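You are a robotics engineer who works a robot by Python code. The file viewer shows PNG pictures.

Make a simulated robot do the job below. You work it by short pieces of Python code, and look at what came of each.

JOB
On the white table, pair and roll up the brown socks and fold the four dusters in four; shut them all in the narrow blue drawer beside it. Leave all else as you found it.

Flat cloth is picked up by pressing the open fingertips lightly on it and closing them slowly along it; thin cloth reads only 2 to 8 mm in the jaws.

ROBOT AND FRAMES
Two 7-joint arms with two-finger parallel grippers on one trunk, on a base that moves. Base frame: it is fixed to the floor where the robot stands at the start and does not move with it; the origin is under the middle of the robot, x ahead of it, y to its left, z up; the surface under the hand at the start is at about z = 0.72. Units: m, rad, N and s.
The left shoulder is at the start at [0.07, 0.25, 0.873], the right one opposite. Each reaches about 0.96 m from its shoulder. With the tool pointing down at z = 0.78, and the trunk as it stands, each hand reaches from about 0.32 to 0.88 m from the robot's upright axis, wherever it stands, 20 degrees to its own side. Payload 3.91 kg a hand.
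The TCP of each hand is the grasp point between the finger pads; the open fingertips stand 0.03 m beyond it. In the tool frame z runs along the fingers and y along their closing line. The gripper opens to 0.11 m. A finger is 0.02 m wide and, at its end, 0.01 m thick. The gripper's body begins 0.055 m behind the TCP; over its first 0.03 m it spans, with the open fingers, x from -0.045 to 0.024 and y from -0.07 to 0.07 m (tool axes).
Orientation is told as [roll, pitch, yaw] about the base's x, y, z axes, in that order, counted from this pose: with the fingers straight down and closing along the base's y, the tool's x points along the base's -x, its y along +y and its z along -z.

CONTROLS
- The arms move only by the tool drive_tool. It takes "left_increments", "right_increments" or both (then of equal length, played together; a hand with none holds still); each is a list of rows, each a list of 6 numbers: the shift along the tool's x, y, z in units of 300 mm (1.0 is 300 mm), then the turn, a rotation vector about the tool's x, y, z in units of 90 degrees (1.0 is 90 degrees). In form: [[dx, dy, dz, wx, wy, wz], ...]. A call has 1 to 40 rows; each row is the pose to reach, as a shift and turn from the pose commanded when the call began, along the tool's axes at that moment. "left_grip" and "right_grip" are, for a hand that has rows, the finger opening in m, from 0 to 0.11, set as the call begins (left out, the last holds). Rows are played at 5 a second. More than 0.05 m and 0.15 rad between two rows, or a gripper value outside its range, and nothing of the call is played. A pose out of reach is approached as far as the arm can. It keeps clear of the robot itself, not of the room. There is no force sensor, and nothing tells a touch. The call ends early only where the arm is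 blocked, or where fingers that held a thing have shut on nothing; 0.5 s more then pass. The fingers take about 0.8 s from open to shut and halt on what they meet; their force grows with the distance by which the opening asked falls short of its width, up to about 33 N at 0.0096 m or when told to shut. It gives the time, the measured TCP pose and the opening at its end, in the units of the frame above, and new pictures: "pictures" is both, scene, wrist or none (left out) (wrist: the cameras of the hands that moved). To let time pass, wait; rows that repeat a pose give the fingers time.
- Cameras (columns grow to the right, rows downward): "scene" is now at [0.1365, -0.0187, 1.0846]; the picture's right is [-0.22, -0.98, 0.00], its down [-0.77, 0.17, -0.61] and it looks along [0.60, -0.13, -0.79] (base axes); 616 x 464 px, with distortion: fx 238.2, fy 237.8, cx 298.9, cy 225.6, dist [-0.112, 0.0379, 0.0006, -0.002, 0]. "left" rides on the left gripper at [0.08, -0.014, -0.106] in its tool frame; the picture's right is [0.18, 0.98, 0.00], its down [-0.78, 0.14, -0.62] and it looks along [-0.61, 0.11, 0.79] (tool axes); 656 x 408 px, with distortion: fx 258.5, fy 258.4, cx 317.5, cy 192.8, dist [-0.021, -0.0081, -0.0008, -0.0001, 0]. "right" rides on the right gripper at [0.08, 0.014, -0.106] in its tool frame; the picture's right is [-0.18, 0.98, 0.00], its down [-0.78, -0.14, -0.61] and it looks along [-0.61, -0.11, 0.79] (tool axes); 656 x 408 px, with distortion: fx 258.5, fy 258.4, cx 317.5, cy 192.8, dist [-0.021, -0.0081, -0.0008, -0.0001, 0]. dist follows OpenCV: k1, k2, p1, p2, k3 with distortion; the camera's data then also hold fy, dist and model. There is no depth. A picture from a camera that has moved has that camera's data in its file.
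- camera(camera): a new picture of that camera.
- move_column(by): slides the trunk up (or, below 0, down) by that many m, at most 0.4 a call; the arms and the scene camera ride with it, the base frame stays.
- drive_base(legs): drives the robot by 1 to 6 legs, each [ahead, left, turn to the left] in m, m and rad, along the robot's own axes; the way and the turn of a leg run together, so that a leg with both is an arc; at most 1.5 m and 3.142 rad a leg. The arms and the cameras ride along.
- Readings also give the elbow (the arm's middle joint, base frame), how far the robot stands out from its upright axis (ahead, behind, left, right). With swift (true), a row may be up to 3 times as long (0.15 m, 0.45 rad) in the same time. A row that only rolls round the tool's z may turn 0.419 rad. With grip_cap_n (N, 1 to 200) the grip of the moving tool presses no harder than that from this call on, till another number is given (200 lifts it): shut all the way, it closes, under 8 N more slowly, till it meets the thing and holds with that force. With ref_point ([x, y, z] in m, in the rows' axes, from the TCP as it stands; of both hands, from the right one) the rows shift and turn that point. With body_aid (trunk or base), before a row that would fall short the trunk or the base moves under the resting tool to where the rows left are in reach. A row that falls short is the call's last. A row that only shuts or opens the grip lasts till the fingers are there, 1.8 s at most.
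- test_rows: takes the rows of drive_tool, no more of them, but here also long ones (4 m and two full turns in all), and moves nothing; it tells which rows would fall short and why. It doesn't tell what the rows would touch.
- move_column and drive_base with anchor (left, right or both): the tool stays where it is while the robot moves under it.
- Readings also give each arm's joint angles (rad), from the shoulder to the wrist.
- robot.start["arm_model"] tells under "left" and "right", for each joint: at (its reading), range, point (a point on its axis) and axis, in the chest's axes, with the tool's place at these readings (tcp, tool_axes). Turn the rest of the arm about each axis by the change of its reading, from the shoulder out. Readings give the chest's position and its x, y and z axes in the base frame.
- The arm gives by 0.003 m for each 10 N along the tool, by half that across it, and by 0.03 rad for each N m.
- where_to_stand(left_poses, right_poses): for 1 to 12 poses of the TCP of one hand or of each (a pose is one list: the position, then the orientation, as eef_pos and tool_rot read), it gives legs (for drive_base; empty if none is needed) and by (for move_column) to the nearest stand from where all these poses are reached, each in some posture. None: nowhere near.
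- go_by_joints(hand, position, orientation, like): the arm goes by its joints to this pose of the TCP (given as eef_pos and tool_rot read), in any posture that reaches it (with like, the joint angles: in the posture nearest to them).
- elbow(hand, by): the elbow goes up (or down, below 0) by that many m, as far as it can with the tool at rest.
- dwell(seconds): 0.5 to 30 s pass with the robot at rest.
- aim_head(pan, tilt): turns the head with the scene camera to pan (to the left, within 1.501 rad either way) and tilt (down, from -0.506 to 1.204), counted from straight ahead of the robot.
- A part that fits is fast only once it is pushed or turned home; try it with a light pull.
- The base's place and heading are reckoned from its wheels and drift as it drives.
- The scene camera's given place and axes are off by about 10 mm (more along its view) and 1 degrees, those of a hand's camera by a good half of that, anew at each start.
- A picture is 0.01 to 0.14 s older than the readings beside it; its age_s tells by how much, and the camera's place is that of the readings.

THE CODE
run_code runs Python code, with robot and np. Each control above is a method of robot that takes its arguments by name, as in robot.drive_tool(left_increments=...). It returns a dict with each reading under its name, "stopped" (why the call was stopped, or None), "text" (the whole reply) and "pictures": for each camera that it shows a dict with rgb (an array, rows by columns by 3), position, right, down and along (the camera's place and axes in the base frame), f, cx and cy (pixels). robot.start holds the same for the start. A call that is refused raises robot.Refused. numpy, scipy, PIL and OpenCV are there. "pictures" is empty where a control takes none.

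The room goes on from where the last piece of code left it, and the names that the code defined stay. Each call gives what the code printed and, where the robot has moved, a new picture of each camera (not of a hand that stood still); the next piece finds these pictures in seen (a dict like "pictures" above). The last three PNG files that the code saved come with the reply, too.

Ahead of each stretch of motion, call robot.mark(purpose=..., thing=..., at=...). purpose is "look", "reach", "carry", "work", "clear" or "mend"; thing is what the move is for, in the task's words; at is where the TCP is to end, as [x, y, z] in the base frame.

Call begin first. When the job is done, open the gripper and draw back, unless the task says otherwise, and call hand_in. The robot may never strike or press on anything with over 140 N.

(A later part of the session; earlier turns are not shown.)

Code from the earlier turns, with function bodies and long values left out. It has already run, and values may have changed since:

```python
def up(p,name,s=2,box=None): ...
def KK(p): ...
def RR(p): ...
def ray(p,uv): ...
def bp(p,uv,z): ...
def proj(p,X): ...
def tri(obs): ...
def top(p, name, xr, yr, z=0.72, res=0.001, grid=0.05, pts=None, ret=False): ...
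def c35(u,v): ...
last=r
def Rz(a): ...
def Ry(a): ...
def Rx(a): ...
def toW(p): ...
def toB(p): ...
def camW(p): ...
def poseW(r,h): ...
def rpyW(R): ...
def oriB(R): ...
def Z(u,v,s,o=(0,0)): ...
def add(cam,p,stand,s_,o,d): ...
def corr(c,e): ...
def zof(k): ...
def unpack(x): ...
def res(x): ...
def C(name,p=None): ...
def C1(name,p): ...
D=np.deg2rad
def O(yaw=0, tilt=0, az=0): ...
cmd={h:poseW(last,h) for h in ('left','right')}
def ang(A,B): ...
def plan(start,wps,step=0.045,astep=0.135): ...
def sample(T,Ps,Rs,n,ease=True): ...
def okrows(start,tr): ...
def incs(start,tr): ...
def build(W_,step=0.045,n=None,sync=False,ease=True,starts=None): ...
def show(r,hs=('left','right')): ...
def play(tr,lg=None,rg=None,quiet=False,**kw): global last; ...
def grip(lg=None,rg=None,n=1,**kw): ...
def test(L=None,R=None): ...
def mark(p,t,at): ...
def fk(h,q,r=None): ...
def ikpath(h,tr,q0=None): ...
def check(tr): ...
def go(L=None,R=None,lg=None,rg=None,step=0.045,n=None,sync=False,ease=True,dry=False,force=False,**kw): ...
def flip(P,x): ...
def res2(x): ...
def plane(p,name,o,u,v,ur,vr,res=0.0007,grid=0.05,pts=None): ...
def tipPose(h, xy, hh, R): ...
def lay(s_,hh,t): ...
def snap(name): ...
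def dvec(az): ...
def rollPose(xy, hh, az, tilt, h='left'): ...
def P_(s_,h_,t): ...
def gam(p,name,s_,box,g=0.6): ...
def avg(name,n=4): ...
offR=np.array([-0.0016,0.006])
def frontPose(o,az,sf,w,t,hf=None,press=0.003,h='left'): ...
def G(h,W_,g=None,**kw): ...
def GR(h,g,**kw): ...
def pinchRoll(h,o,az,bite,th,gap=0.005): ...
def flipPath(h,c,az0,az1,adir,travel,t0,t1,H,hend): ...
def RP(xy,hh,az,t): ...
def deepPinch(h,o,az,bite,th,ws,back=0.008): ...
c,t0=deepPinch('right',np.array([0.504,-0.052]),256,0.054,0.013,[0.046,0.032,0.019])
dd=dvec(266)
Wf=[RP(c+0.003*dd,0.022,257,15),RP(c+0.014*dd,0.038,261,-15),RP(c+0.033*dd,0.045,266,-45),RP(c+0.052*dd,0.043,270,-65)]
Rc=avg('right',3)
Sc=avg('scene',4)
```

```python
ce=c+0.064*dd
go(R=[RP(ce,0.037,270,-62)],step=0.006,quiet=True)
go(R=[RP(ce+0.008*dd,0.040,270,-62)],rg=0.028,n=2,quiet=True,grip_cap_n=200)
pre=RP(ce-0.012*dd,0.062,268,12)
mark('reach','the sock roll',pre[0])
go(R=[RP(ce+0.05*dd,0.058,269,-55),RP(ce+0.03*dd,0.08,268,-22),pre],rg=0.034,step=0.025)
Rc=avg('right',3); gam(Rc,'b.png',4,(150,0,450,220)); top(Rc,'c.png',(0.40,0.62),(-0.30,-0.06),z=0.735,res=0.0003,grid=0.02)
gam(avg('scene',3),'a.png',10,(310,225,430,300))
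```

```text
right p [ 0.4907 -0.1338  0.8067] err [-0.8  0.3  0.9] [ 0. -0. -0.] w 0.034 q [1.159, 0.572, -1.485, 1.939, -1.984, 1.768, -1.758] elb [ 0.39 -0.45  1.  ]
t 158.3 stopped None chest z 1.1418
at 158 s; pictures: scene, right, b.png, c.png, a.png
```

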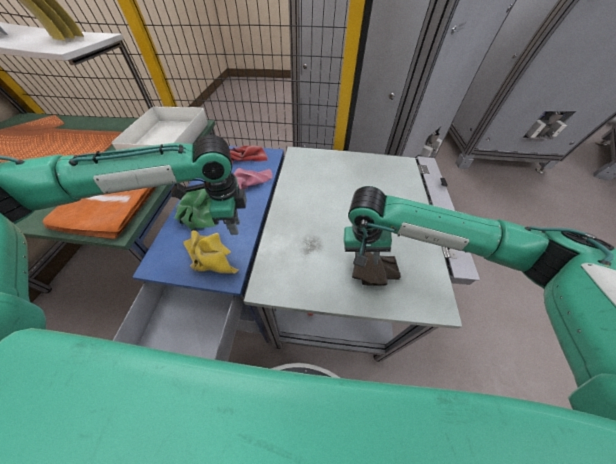

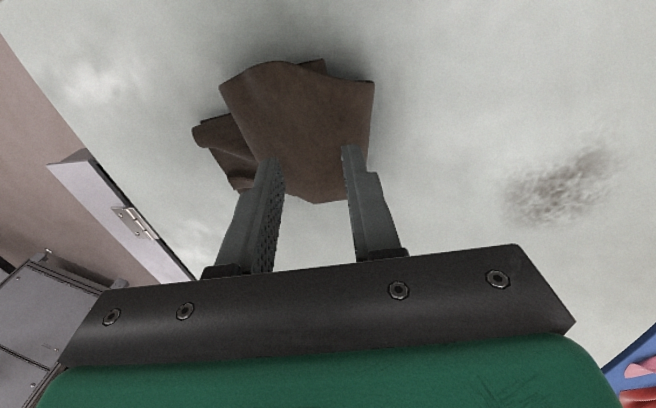

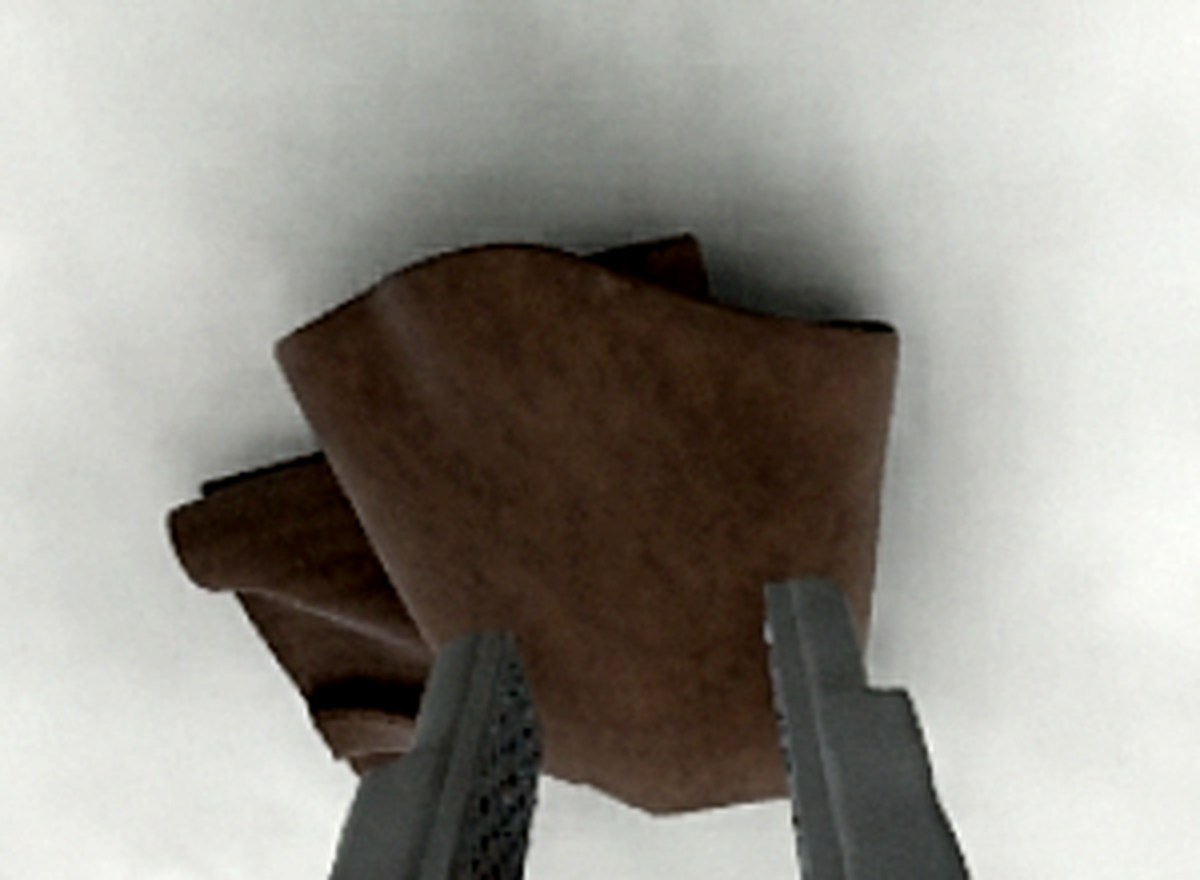

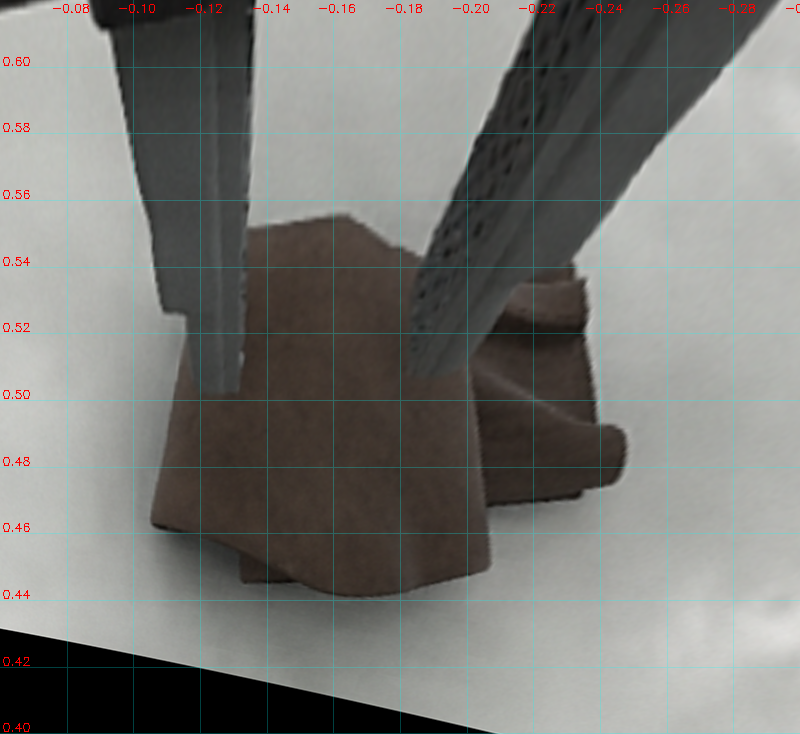

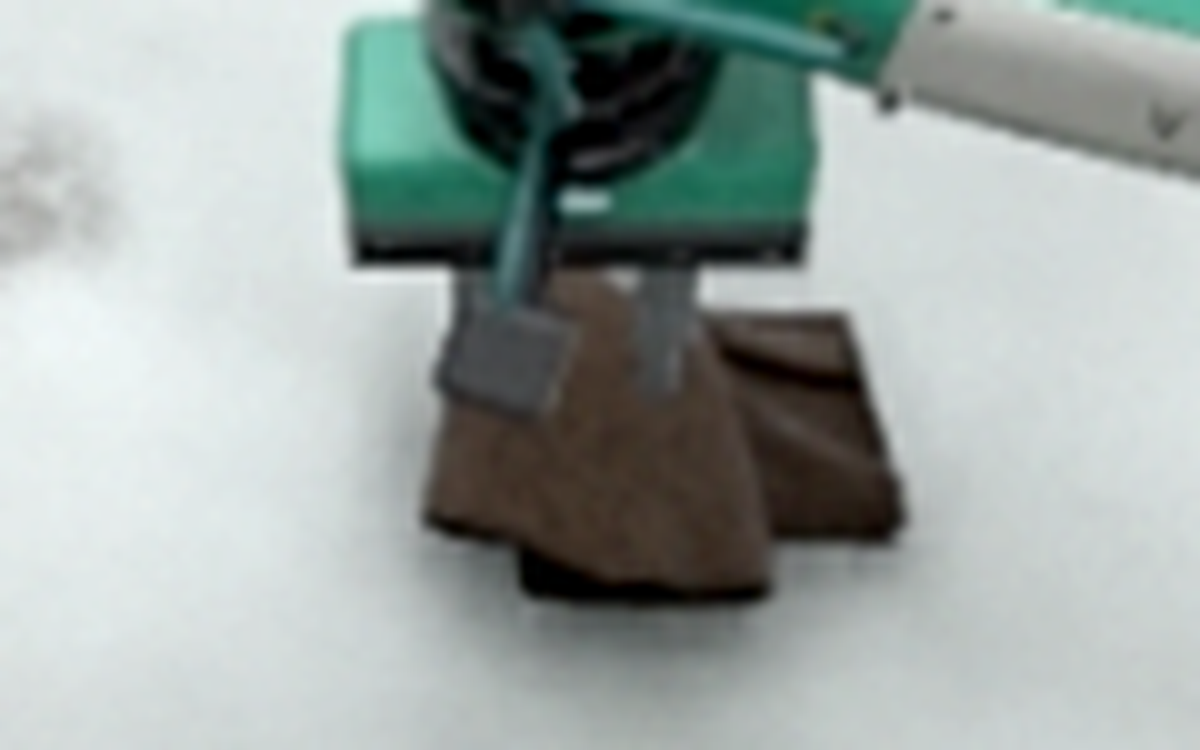

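```python
Rb=O(-90,30,270)
bxy=np.array([0.502,-0.158])-offR
oc=np.array([0.512,-0.238]); azc=95
def cuffPose(sf,w,t,hf):
    dd=dvec(azc); R=O(azc-90,t,azc)
    return tipPose('right',oc+(sf-w/2*np.cos(D(t)))*dd,hf-w/2*np.sin(D(t)),R),R
mark('reach','the cuffs of the rolled socks',cuffPose(0.029,0.036,8,0.02)[0])
go(L=[((0.50,0.05,0.86),O(-88,18,270)),(tipPose('left',bxy+[0,0.02],0.075,Rb),Rb),(tipPose('left',bxy,0.05,Rb),Rb)],
   R=[(cmd['right'][0]+[0.012,-0.06,0.0],O(2,0,azc)),cuffPose(0.027,0.036,8,0.045),cuffPose(0.029,0.036,8,0.024)],lg=0.035,rg=0.036,sync=True,step=0.035)
Rc=avg('right',2); gam(Rc,'b.png',4,(150,0,500,220)); top(Rc,'c.png',(0.40,0.62),(-0.30,-0.06),z=0.72,res=0.0003,grid=0.02,pts=[oc,oc+0.029*dvec(azc)])
gam(snap('left'),'a.png',4,(150,0,500,240))
```

```text
left p [ 0.5019 -0.149   0.801 ] err [-1.7 -0.   1.5] [-0.001 -0.003  0.001] w 0.0348 q [1.192, 0.209, -1.585, 1.658, 1.253, -0.99, -0.131] elb [0.44 0.31 1.  ]
right p [ 0.5111 -0.2311  0.7669] err [-0.3 -0.   1.2] [-0.004 -0.     0.002] w 0.037 q [1.025, 0.908, -1.384, 1.918, -1.887, 1.342, -2.241] elb [ 0.3  -0.56  1.01]
t 162.1 stopped None chest z 1.1426
at 162 s; pictures: scene, right, left, b.png, c.png, a.png
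```

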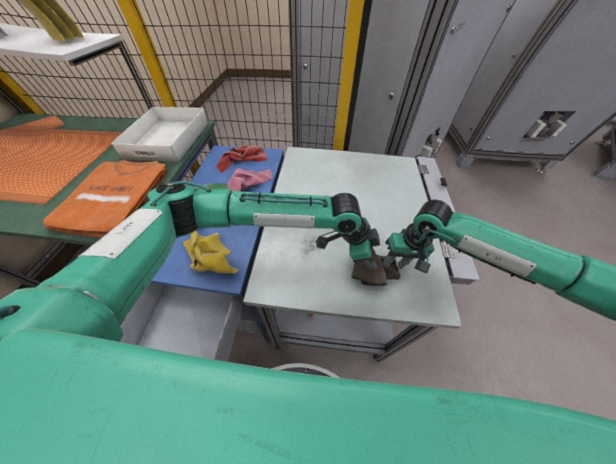

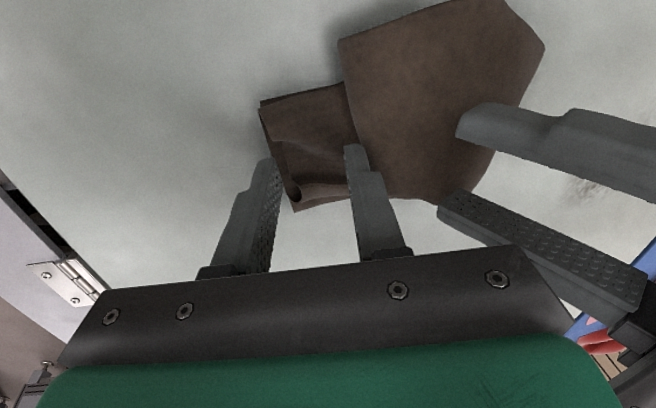

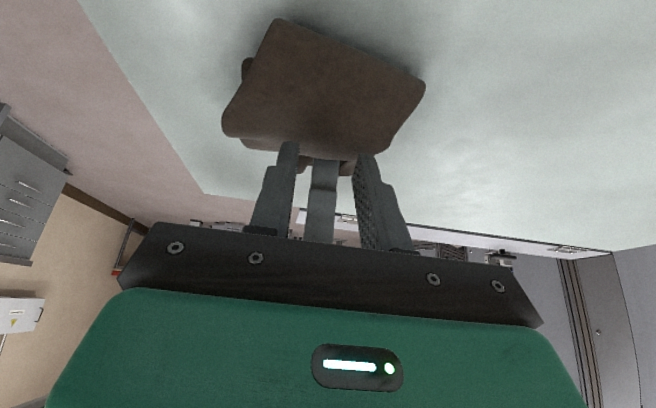

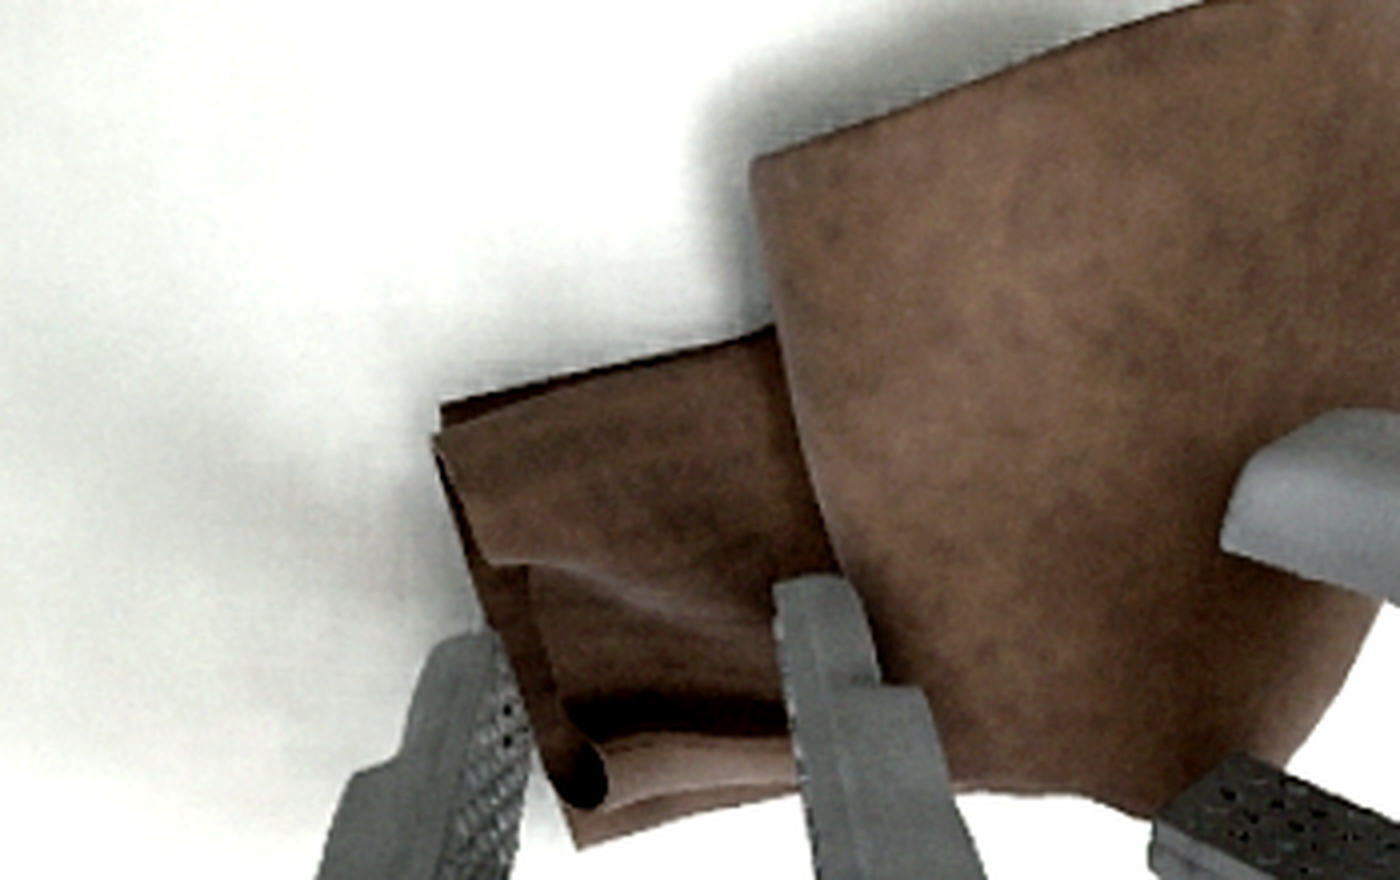

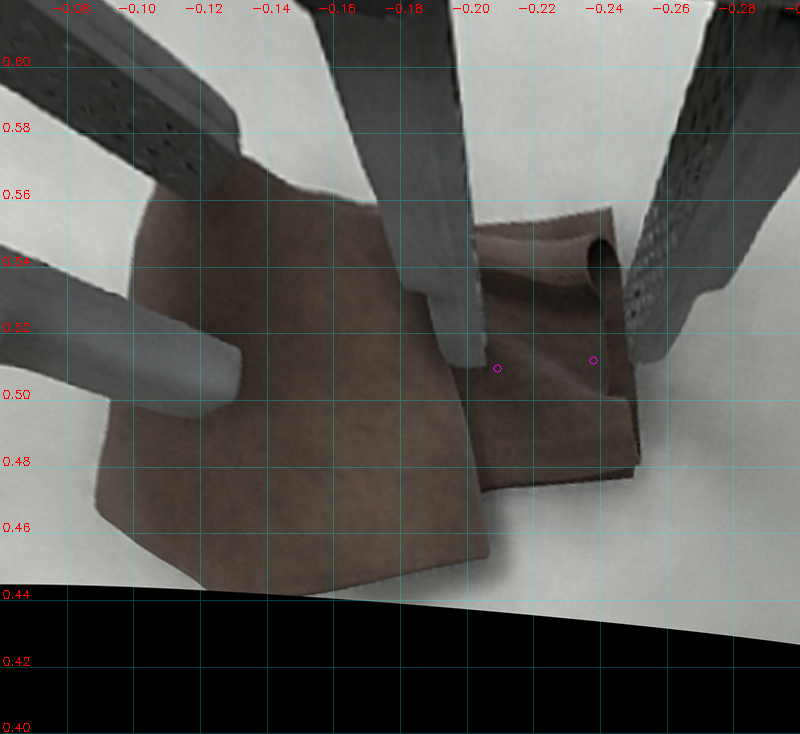

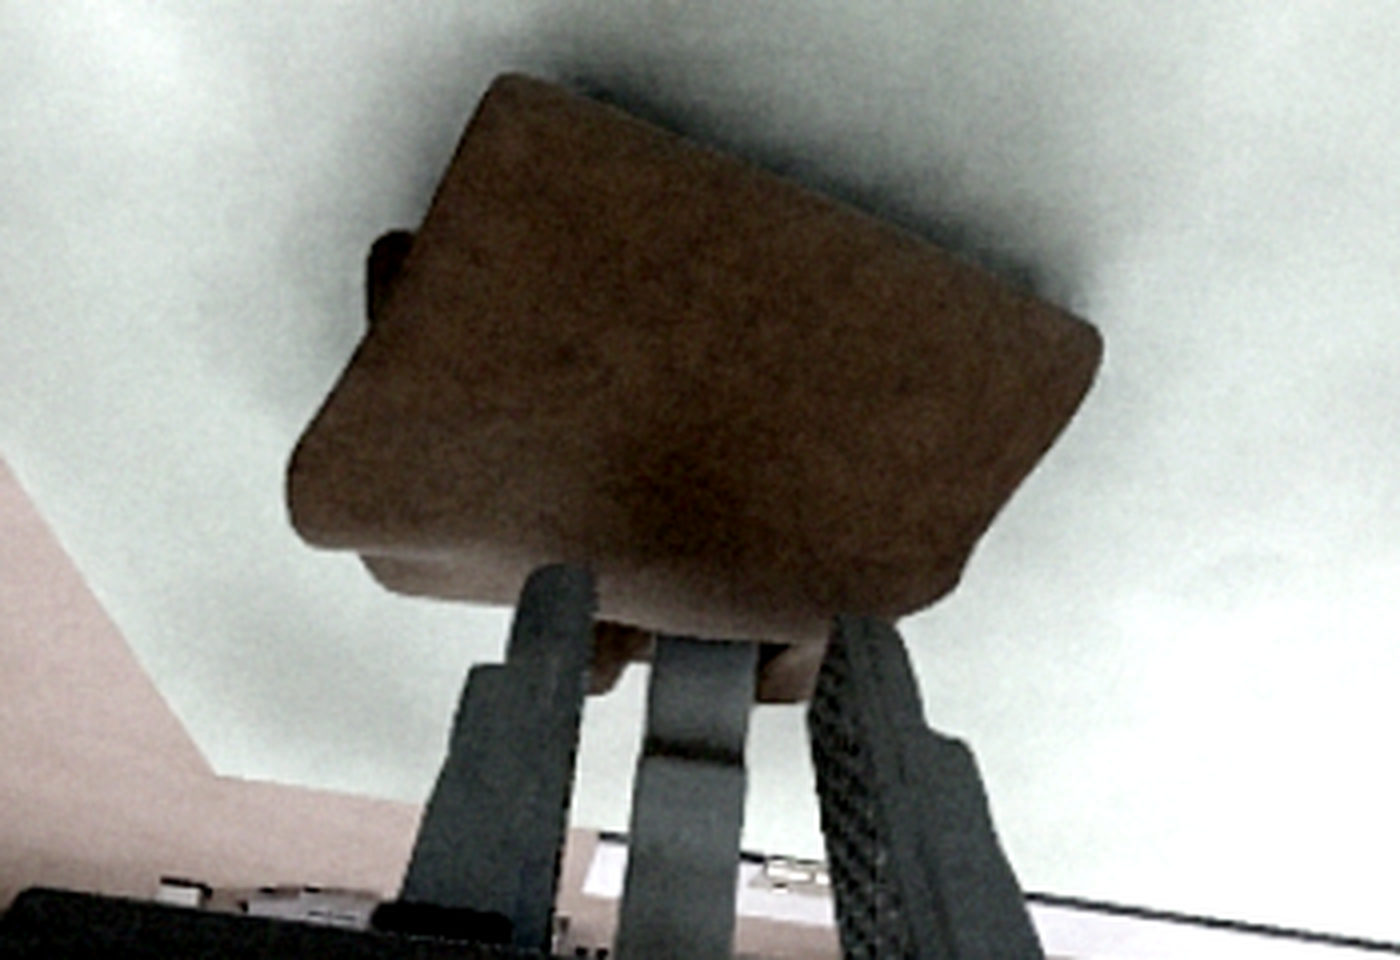

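```python
oc=np.array([0.515,-0.248])
go(L=[(tipPose('left',bxy,0.026,Rb),Rb)],R=[cuffPose(0.033,0.039,5,0.014),cuffPose(0.033,0.039,5,0.0025)],rg=0.039,step=0.009)
go(R=[cuffPose(0.030,0.025,8,0.0025)],rg=0.025,n=1,grip_cap_n=20,quiet=True)
go(R=[cuffPose(0.026,0.0125,14,0.0028)],rg=0.0125,n=2,ease=False,quiet=True)
grip(rg=0.0)
gam(snap('right'),'b.png',4,(150,0,500,220))
```

```text
left p [ 0.5013 -0.1491  0.7783] err [-2.3 -0.1  2.8] [-0.003 -0.003  0.   ] w 0.0348 q [1.159, 0.206, -1.599, 1.628, 1.23, -0.962, -0.152] elb [0.43 0.31 0.98]
right p [ 0.513  -0.2368  0.7488] err [-1.   0.3  3.6] [0.006 0.002 0.004] w 0.04 q [1.012, 0.89, -1.408, 1.887, -1.93, 1.346, -2.241] elb [ 0.3  -0.55  1.  ]
t 163.2 stopped None chest z 1.1428
right p [ 0.5134 -0.235   0.7489] err [-0.5  0.4  4. ] [ 0.008 -0.006 -0.003] w 0.0037 q [0.965, 0.937, -1.358, 1.874, -1.826, 1.218, -2.335] elb [ 0.28 -0.56  1.  ]
t 165.9 stopped None chest z 1.1425
at 166 s; pictures: scene, right, left, b.png
```

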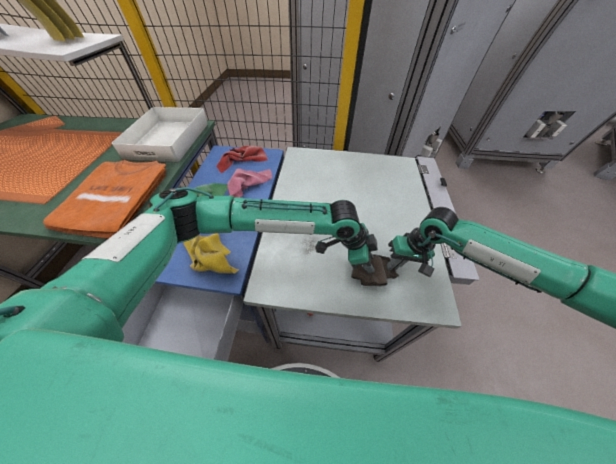

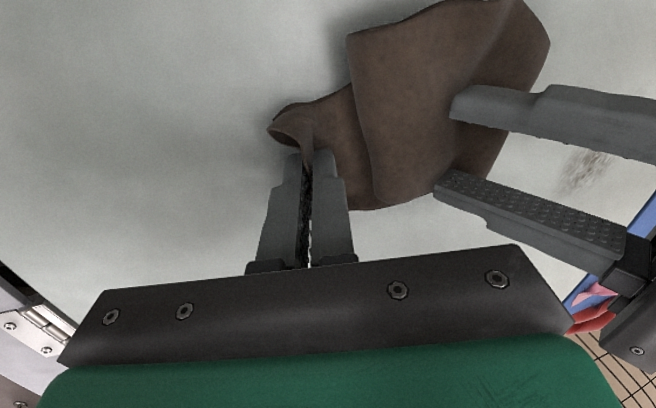

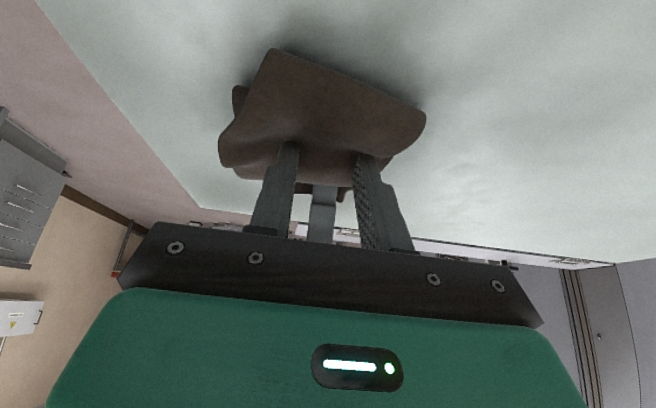

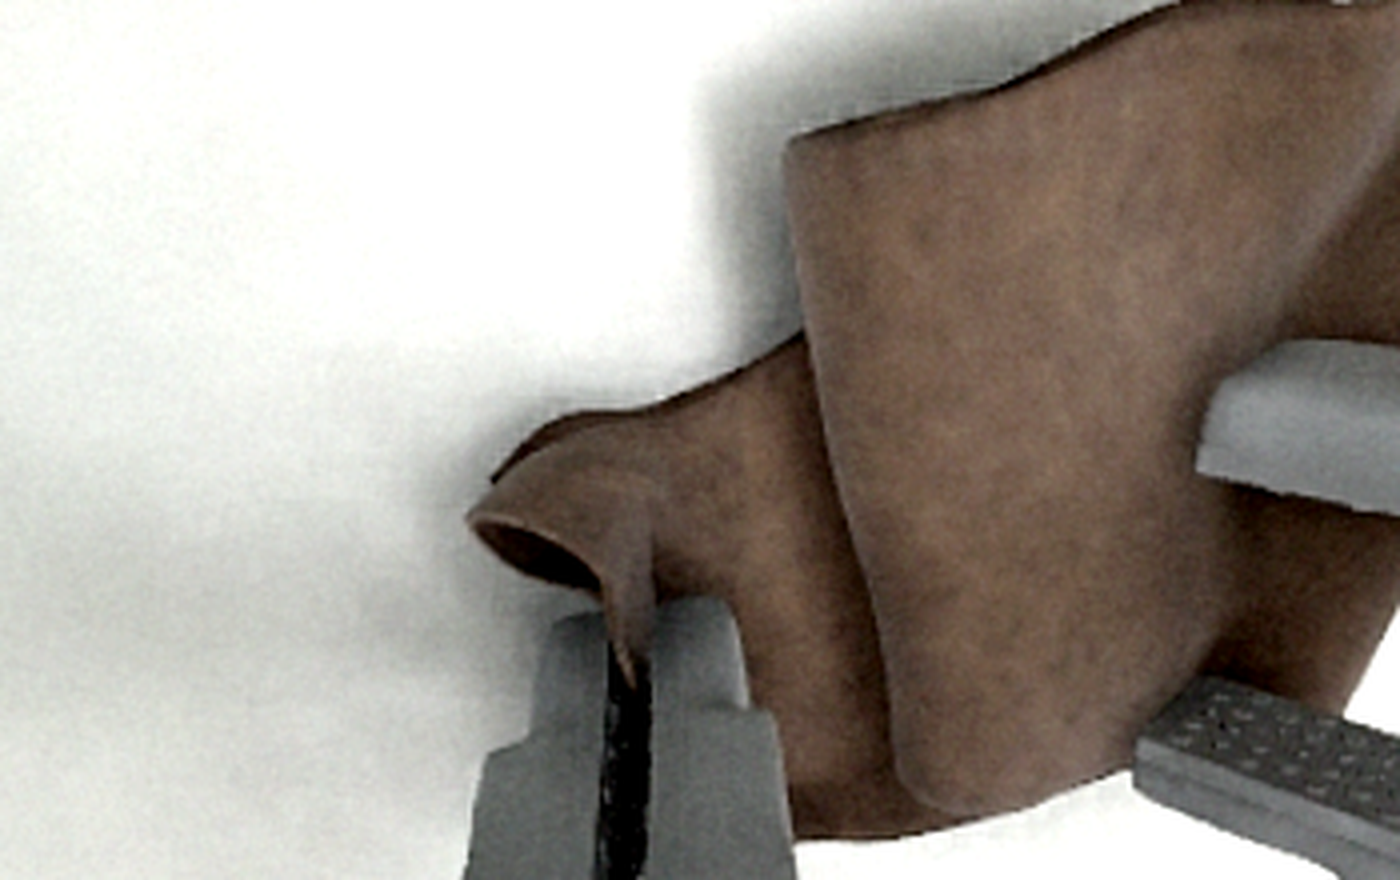

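```python
mark('work','roll up the brown socks',cuffPose(-0.004,0.004,14,0.008)[0])
go(L=[(tipPose('left',bxy,0.0305,Rb),Rb)],R=[cuffPose(0.021,0.004,14,0.007)],n=1)
go(R=[cuffPose(-0.004,0.004,14,0.008)],step=0.006)
gam(snap('right'),'b.png',3.5,(200,0,600,230)); gam(snap('left'),'a.png',4,(150,0,500,240)); gam(avg('scene',3),'c.png',10,(310,225,430,300))
```

```text
left p [ 0.5016 -0.1491  0.782 ] err [-2.  -0.1  2. ] [-0.001 -0.003  0.001] w 0.0348 q [1.164, 0.206, -1.595, 1.634, 1.232, -0.969, -0.147] elb [0.43 0.31 0.99]
right p [ 0.5131 -0.2357  0.7515] err [-0.9  0.6  1.4] [-0.     0.001 -0.003] w 0.0041 q [0.972, 0.937, -1.358, 1.878, -1.819, 1.234, -2.33] elb [ 0.28 -0.56  1.  ]
t 166.7 stopped None chest z 1.1423
right p [ 0.5155 -0.2614  0.7523] err [-0.7 -0.2  1.2] [-0.     0.001 -0.003] w 0.0041 q [0.969, 0.983, -1.347, 1.866, -1.791, 1.223, -2.391] elb [ 0.27 -0.57  1.01]
t 168.6 stopped None chest z 1.1424
at 169 s; pictures: scene, right, left, b.png, a.png, c.png
```

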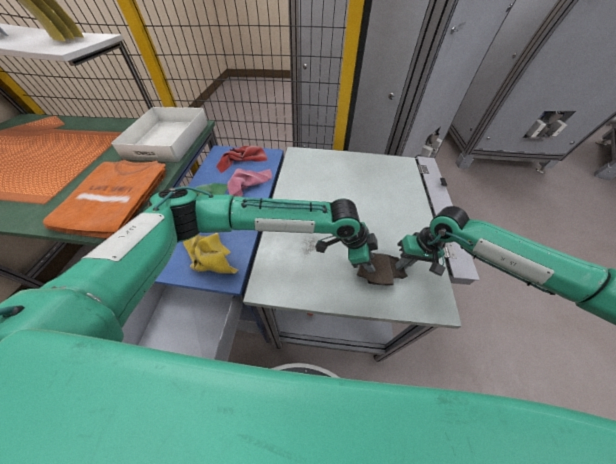

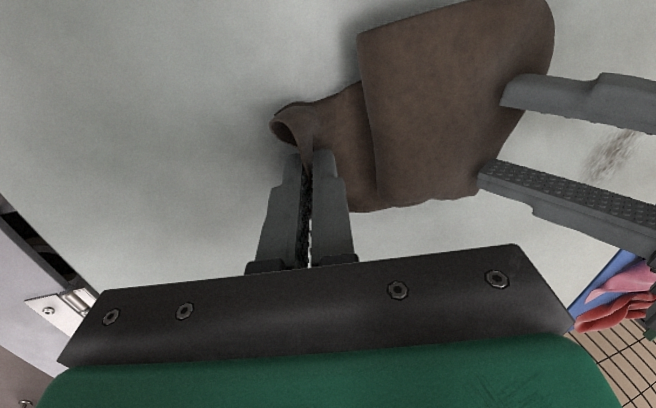

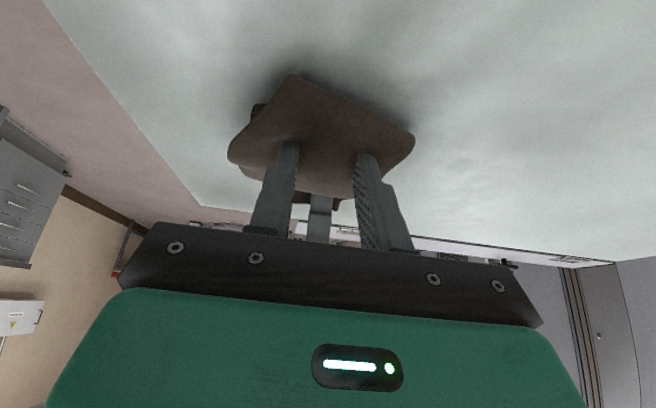

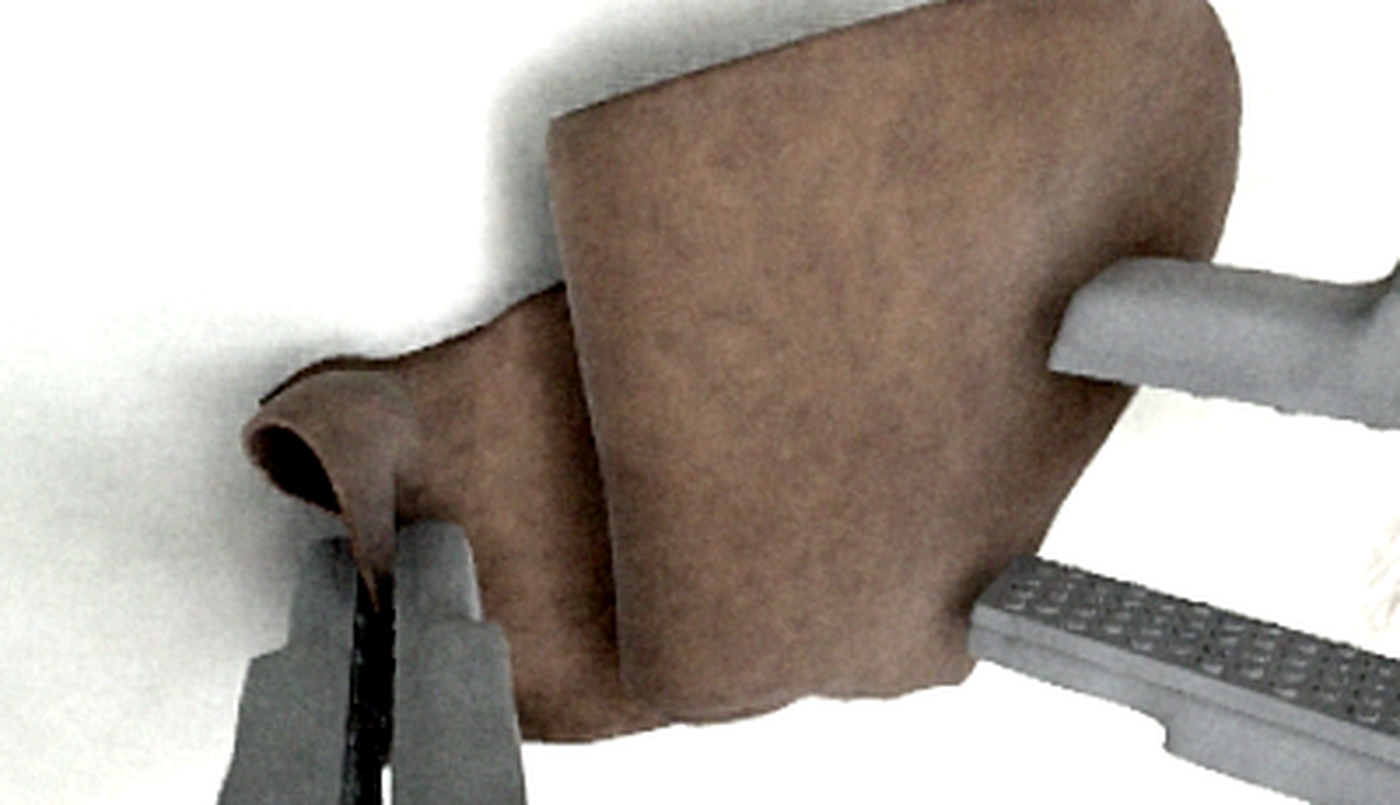

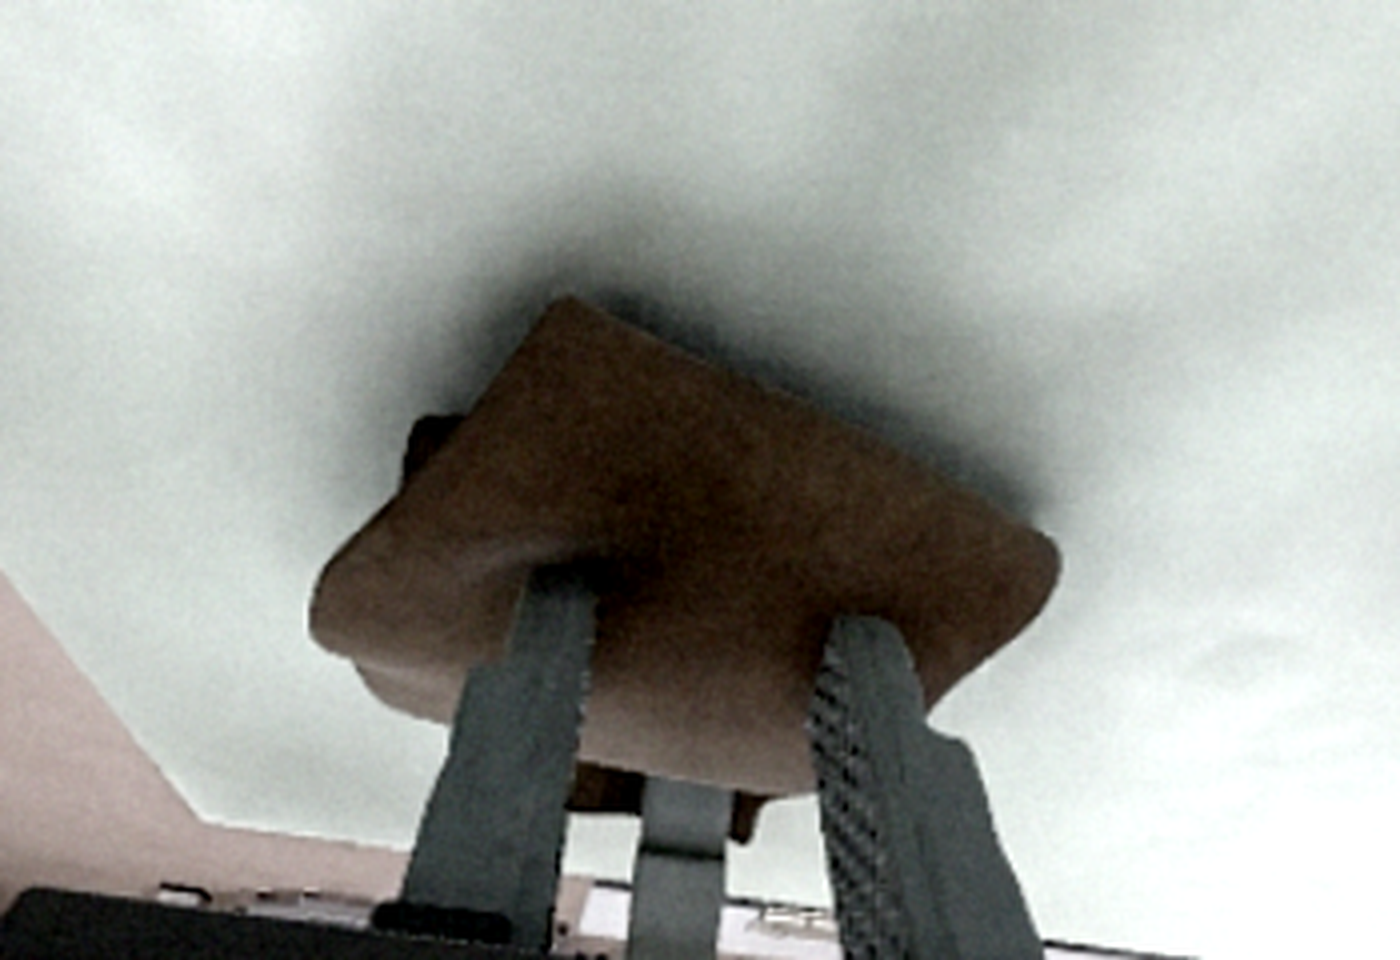

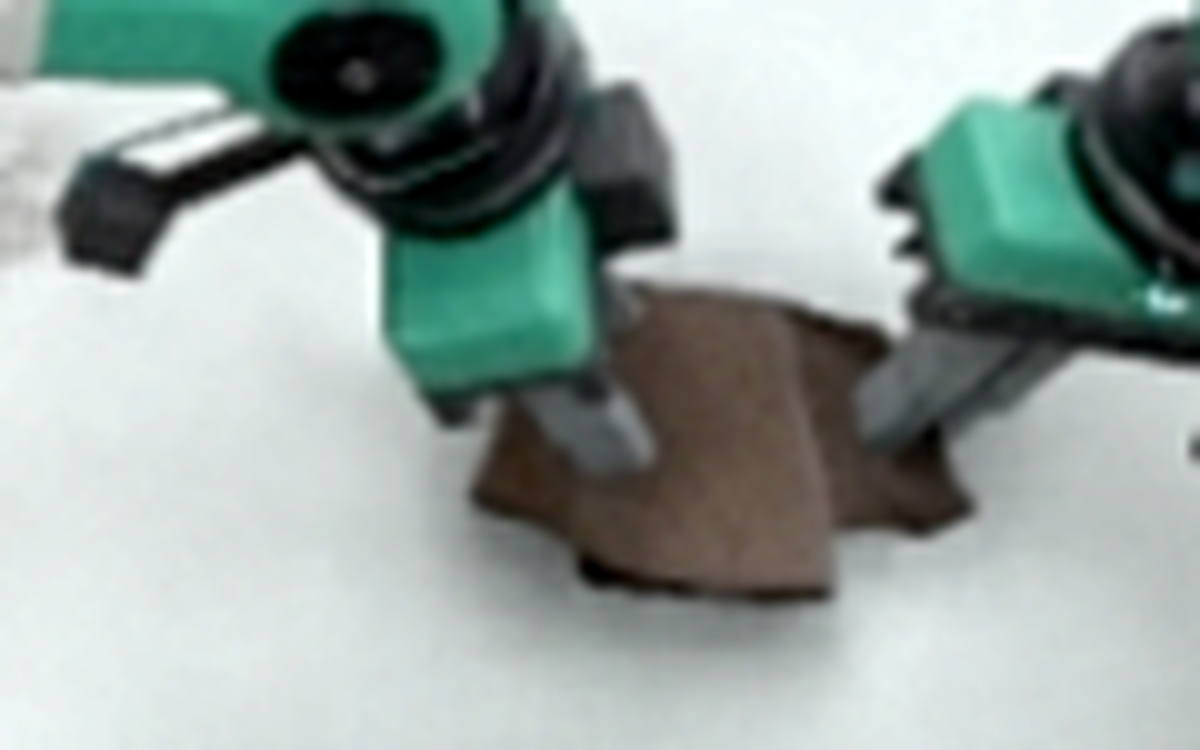

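```python
b2=np.array([0.504,-0.188])-offR
mark('work','roll up the brown socks',tipPose('left',b2,0.026,Rb))
go(L=[(tipPose('left',bxy+[0,-0.006],0.042,Rb),Rb),(tipPose('left',b2+[0,0.003],0.042,Rb),Rb),(tipPose('left',b2,0.0255,Rb),Rb,0.008)],step=0.014)
go(R=[cuffPose(-0.029,0.004,14,0.008)],step=0.006); show(last,['left'])
gam(snap('right'),'b.png',3.5,(200,0,600,230)); gam(snap('left'),'a.png',4,(150,0,500,240)); gam(avg('scene',3),'c.png',10,(330,225,450,300))
```

```text
left p [ 0.504  -0.1793  0.7771] err [-1.6 -0.3  2.1] [-0.003 -0.003  0.001] w 0.0348 q [1.166, 0.131, -1.607, 1.557, 1.236, -0.956, -0.143] elb [0.44 0.28 0.99]
t 170.2 stopped None chest z 1.1421
right p [ 0.517  -0.2854  0.7522] err [-1.3  0.6  1.1] [-0.    -0.    -0.003] w 0.0041 q [0.963, 1.023, -1.337, 1.85, -1.765, 1.216, -2.449] elb [ 0.26 -0.58  1.02]
t 172.1 stopped None chest z 1.142
left p [ 0.5037 -0.1795  0.7769] err [-1.9 -0.5  1.9] [-0.001 -0.003  0.001] w 0.0348 q [1.166, 0.131, -1.607, 1.557, 1.236, -0.956, -0.143] elb [0.44 0.28 0.99]
t 172.1 stopped None chest z 1.142
at 172 s; pictures: scene, right, left, b.png, a.png, c.png
```

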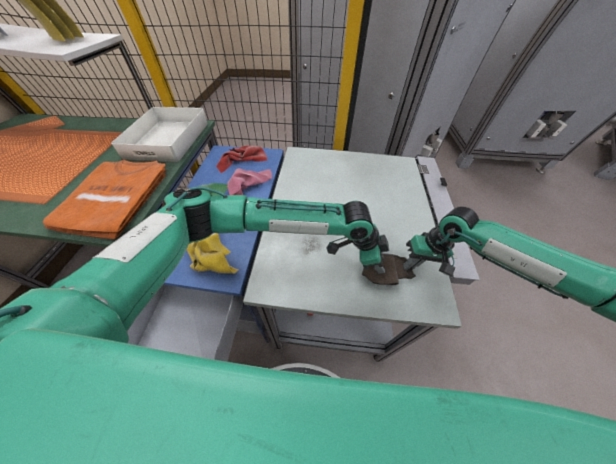

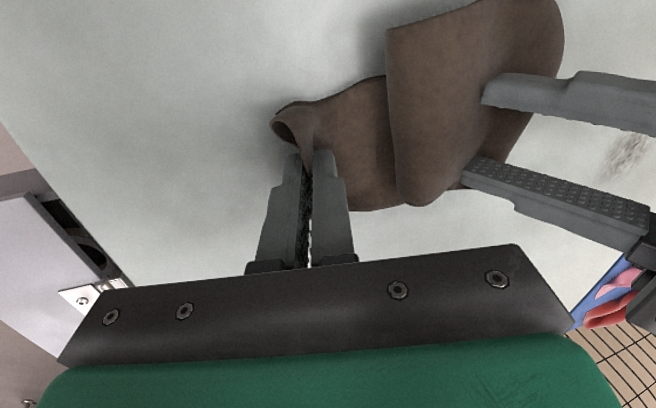

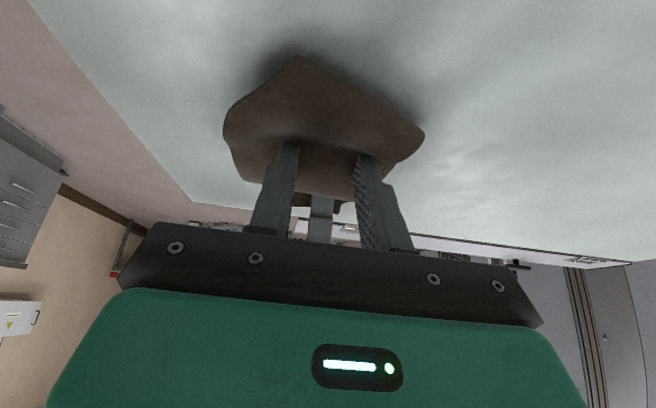

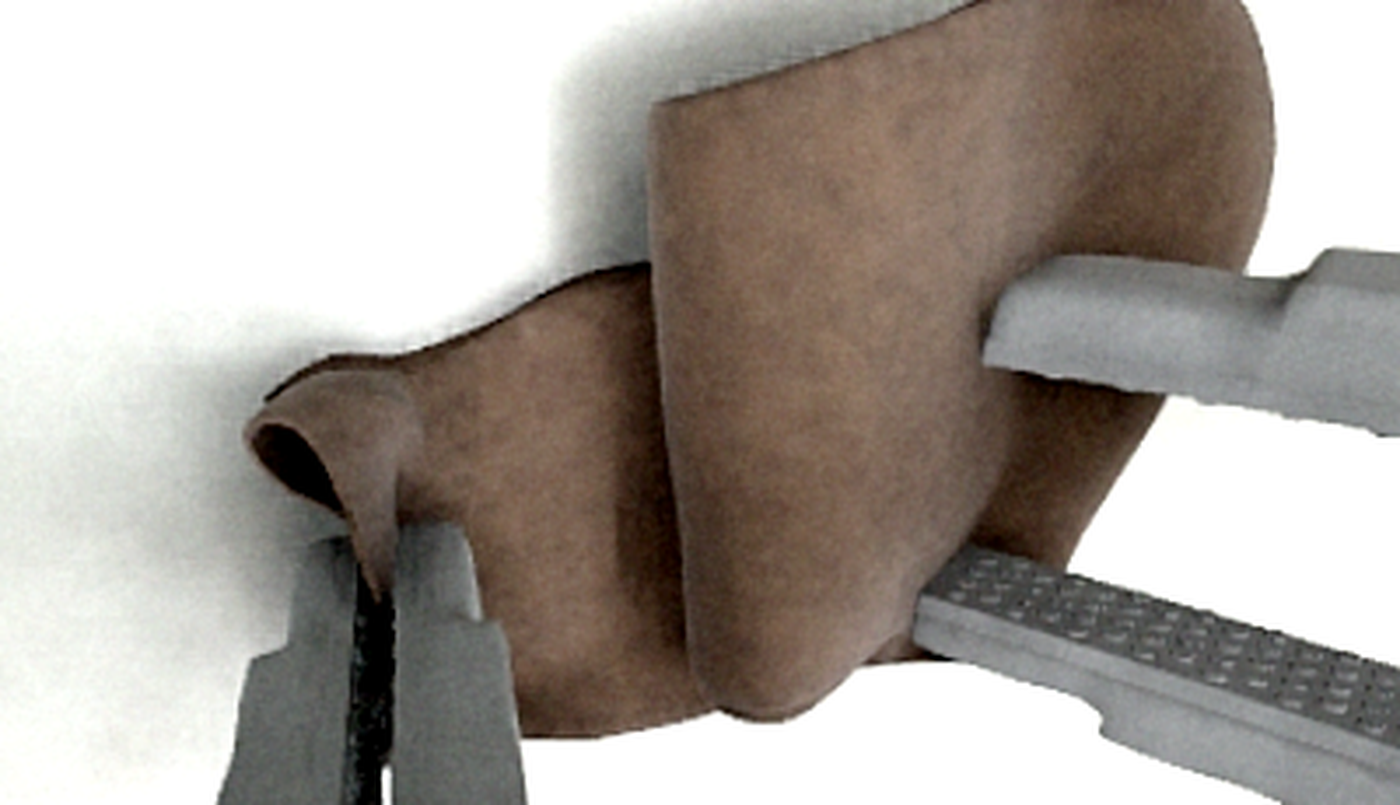

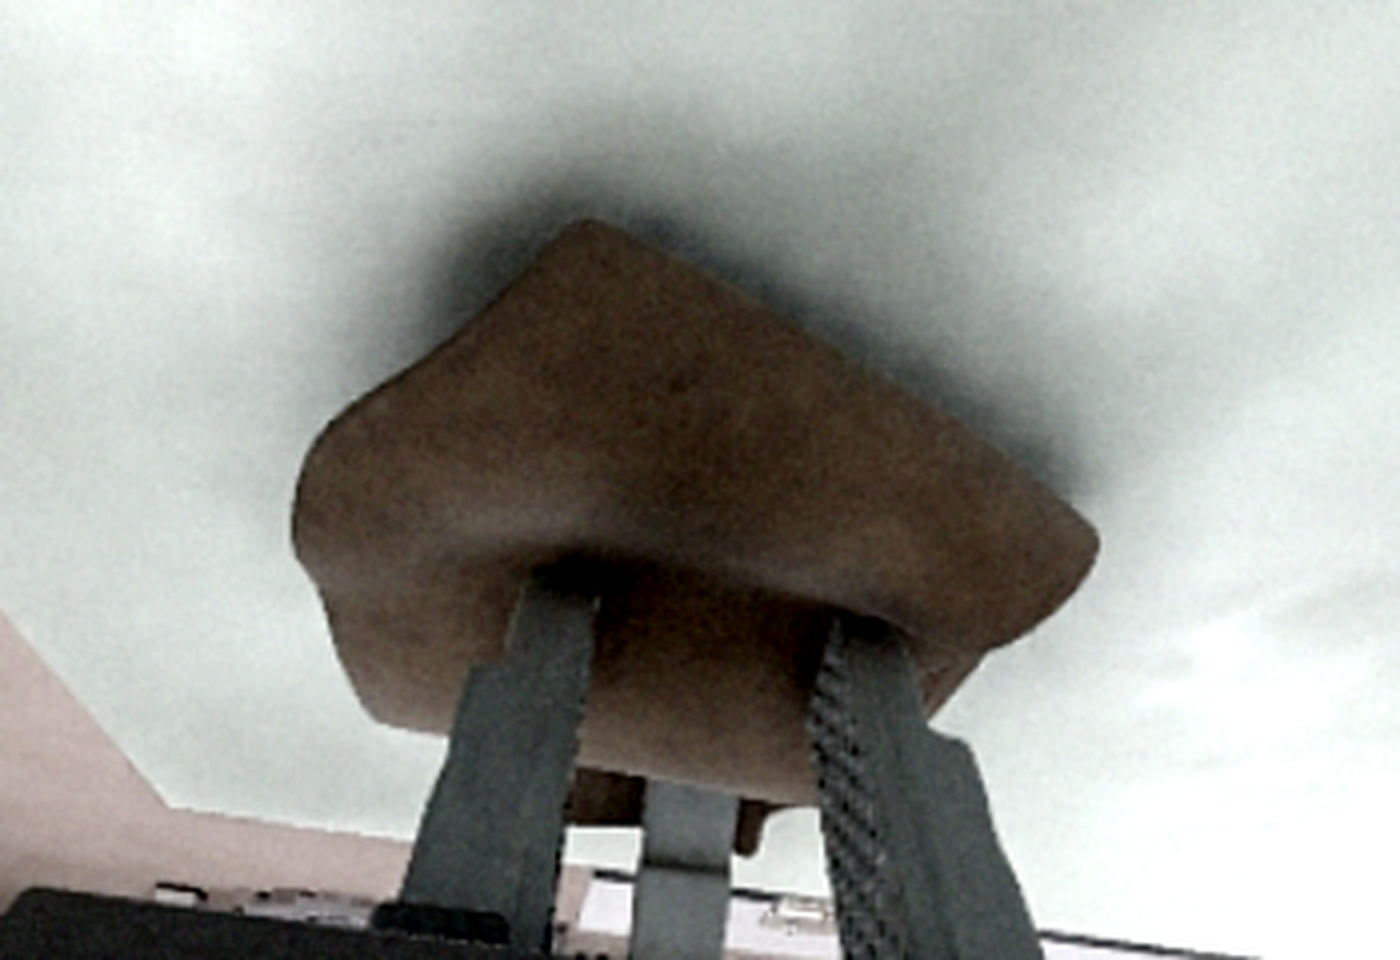

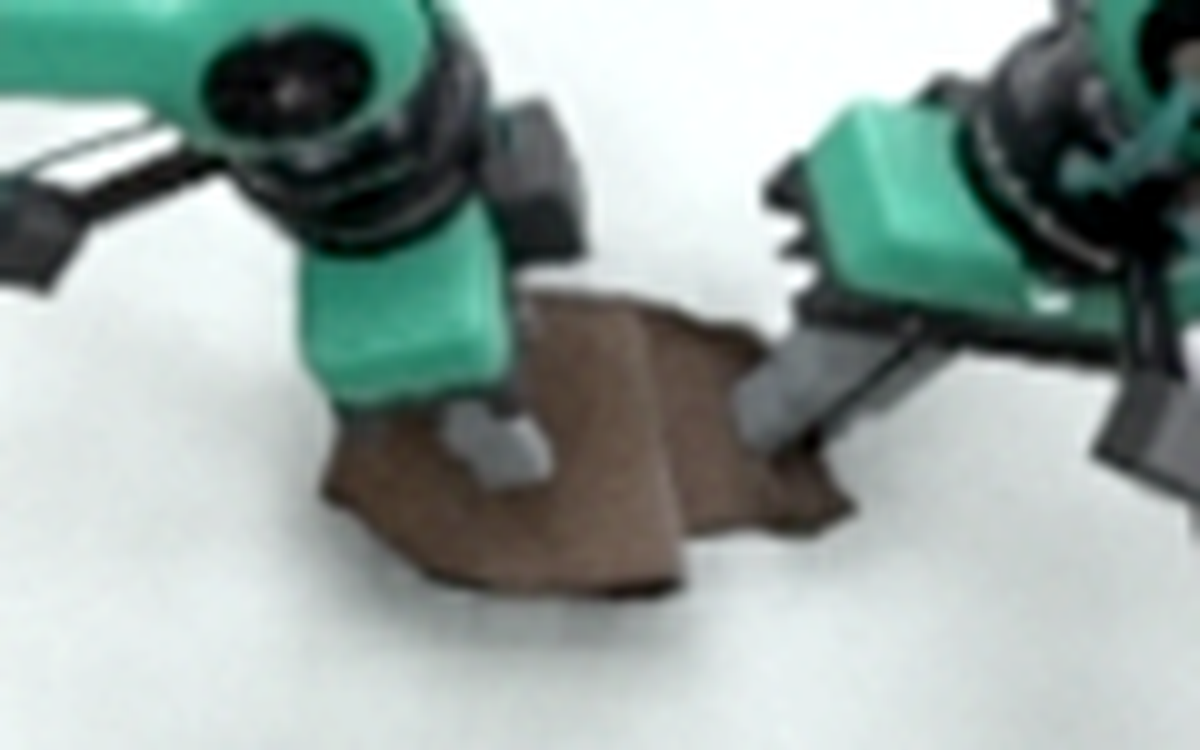

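```python
go(L=[(tipPose('left',b2,0.022,Rb),Rb)],n=1)
go(R=[cuffPose(-0.059,0.004,14,0.008)],step=0.006); show(last,['left'])
gam(snap('right'),'b.png',3.5,(200,0,600,230)); gam(snap('left'),'a.png',4,(150,0,500,240)); gam(avg('scene',3),'c.png',10,(330,225,450,300))
```

```text
left p [ 0.5035 -0.1794  0.7736] err [-2.1 -0.4  2.1] [-0.003 -0.003  0.001] w 0.0348 q [1.162, 0.131, -1.609, 1.553, 1.232, -0.953, -0.145] elb [0.44 0.28 0.98]
t 172.9 stopped None chest z 1.1421
right p [ 0.5201 -0.3158  0.7524] err [-0.8  0.1  1.3] [-0.001 -0.    -0.005] w 0.0041 q [0.956, 1.068, -1.325, 1.822, -1.73, 1.208, -2.525] elb [ 0.25 -0.59  1.03]
t 174.9 stopped None chest z 1.142
left p [ 0.5034 -0.1794  0.7735] err [-2.2 -0.4  2. ] [-0.001 -0.002  0.001] w 0.0348 q [1.162, 0.131, -1.609, 1.555, 1.232, -0.953, -0.145] elb [0.44 0.28 0.98]
t 174.9 stopped None chest z 1.142
at 179 s; pictures: scene, right, b.png, a.png, c.png
```

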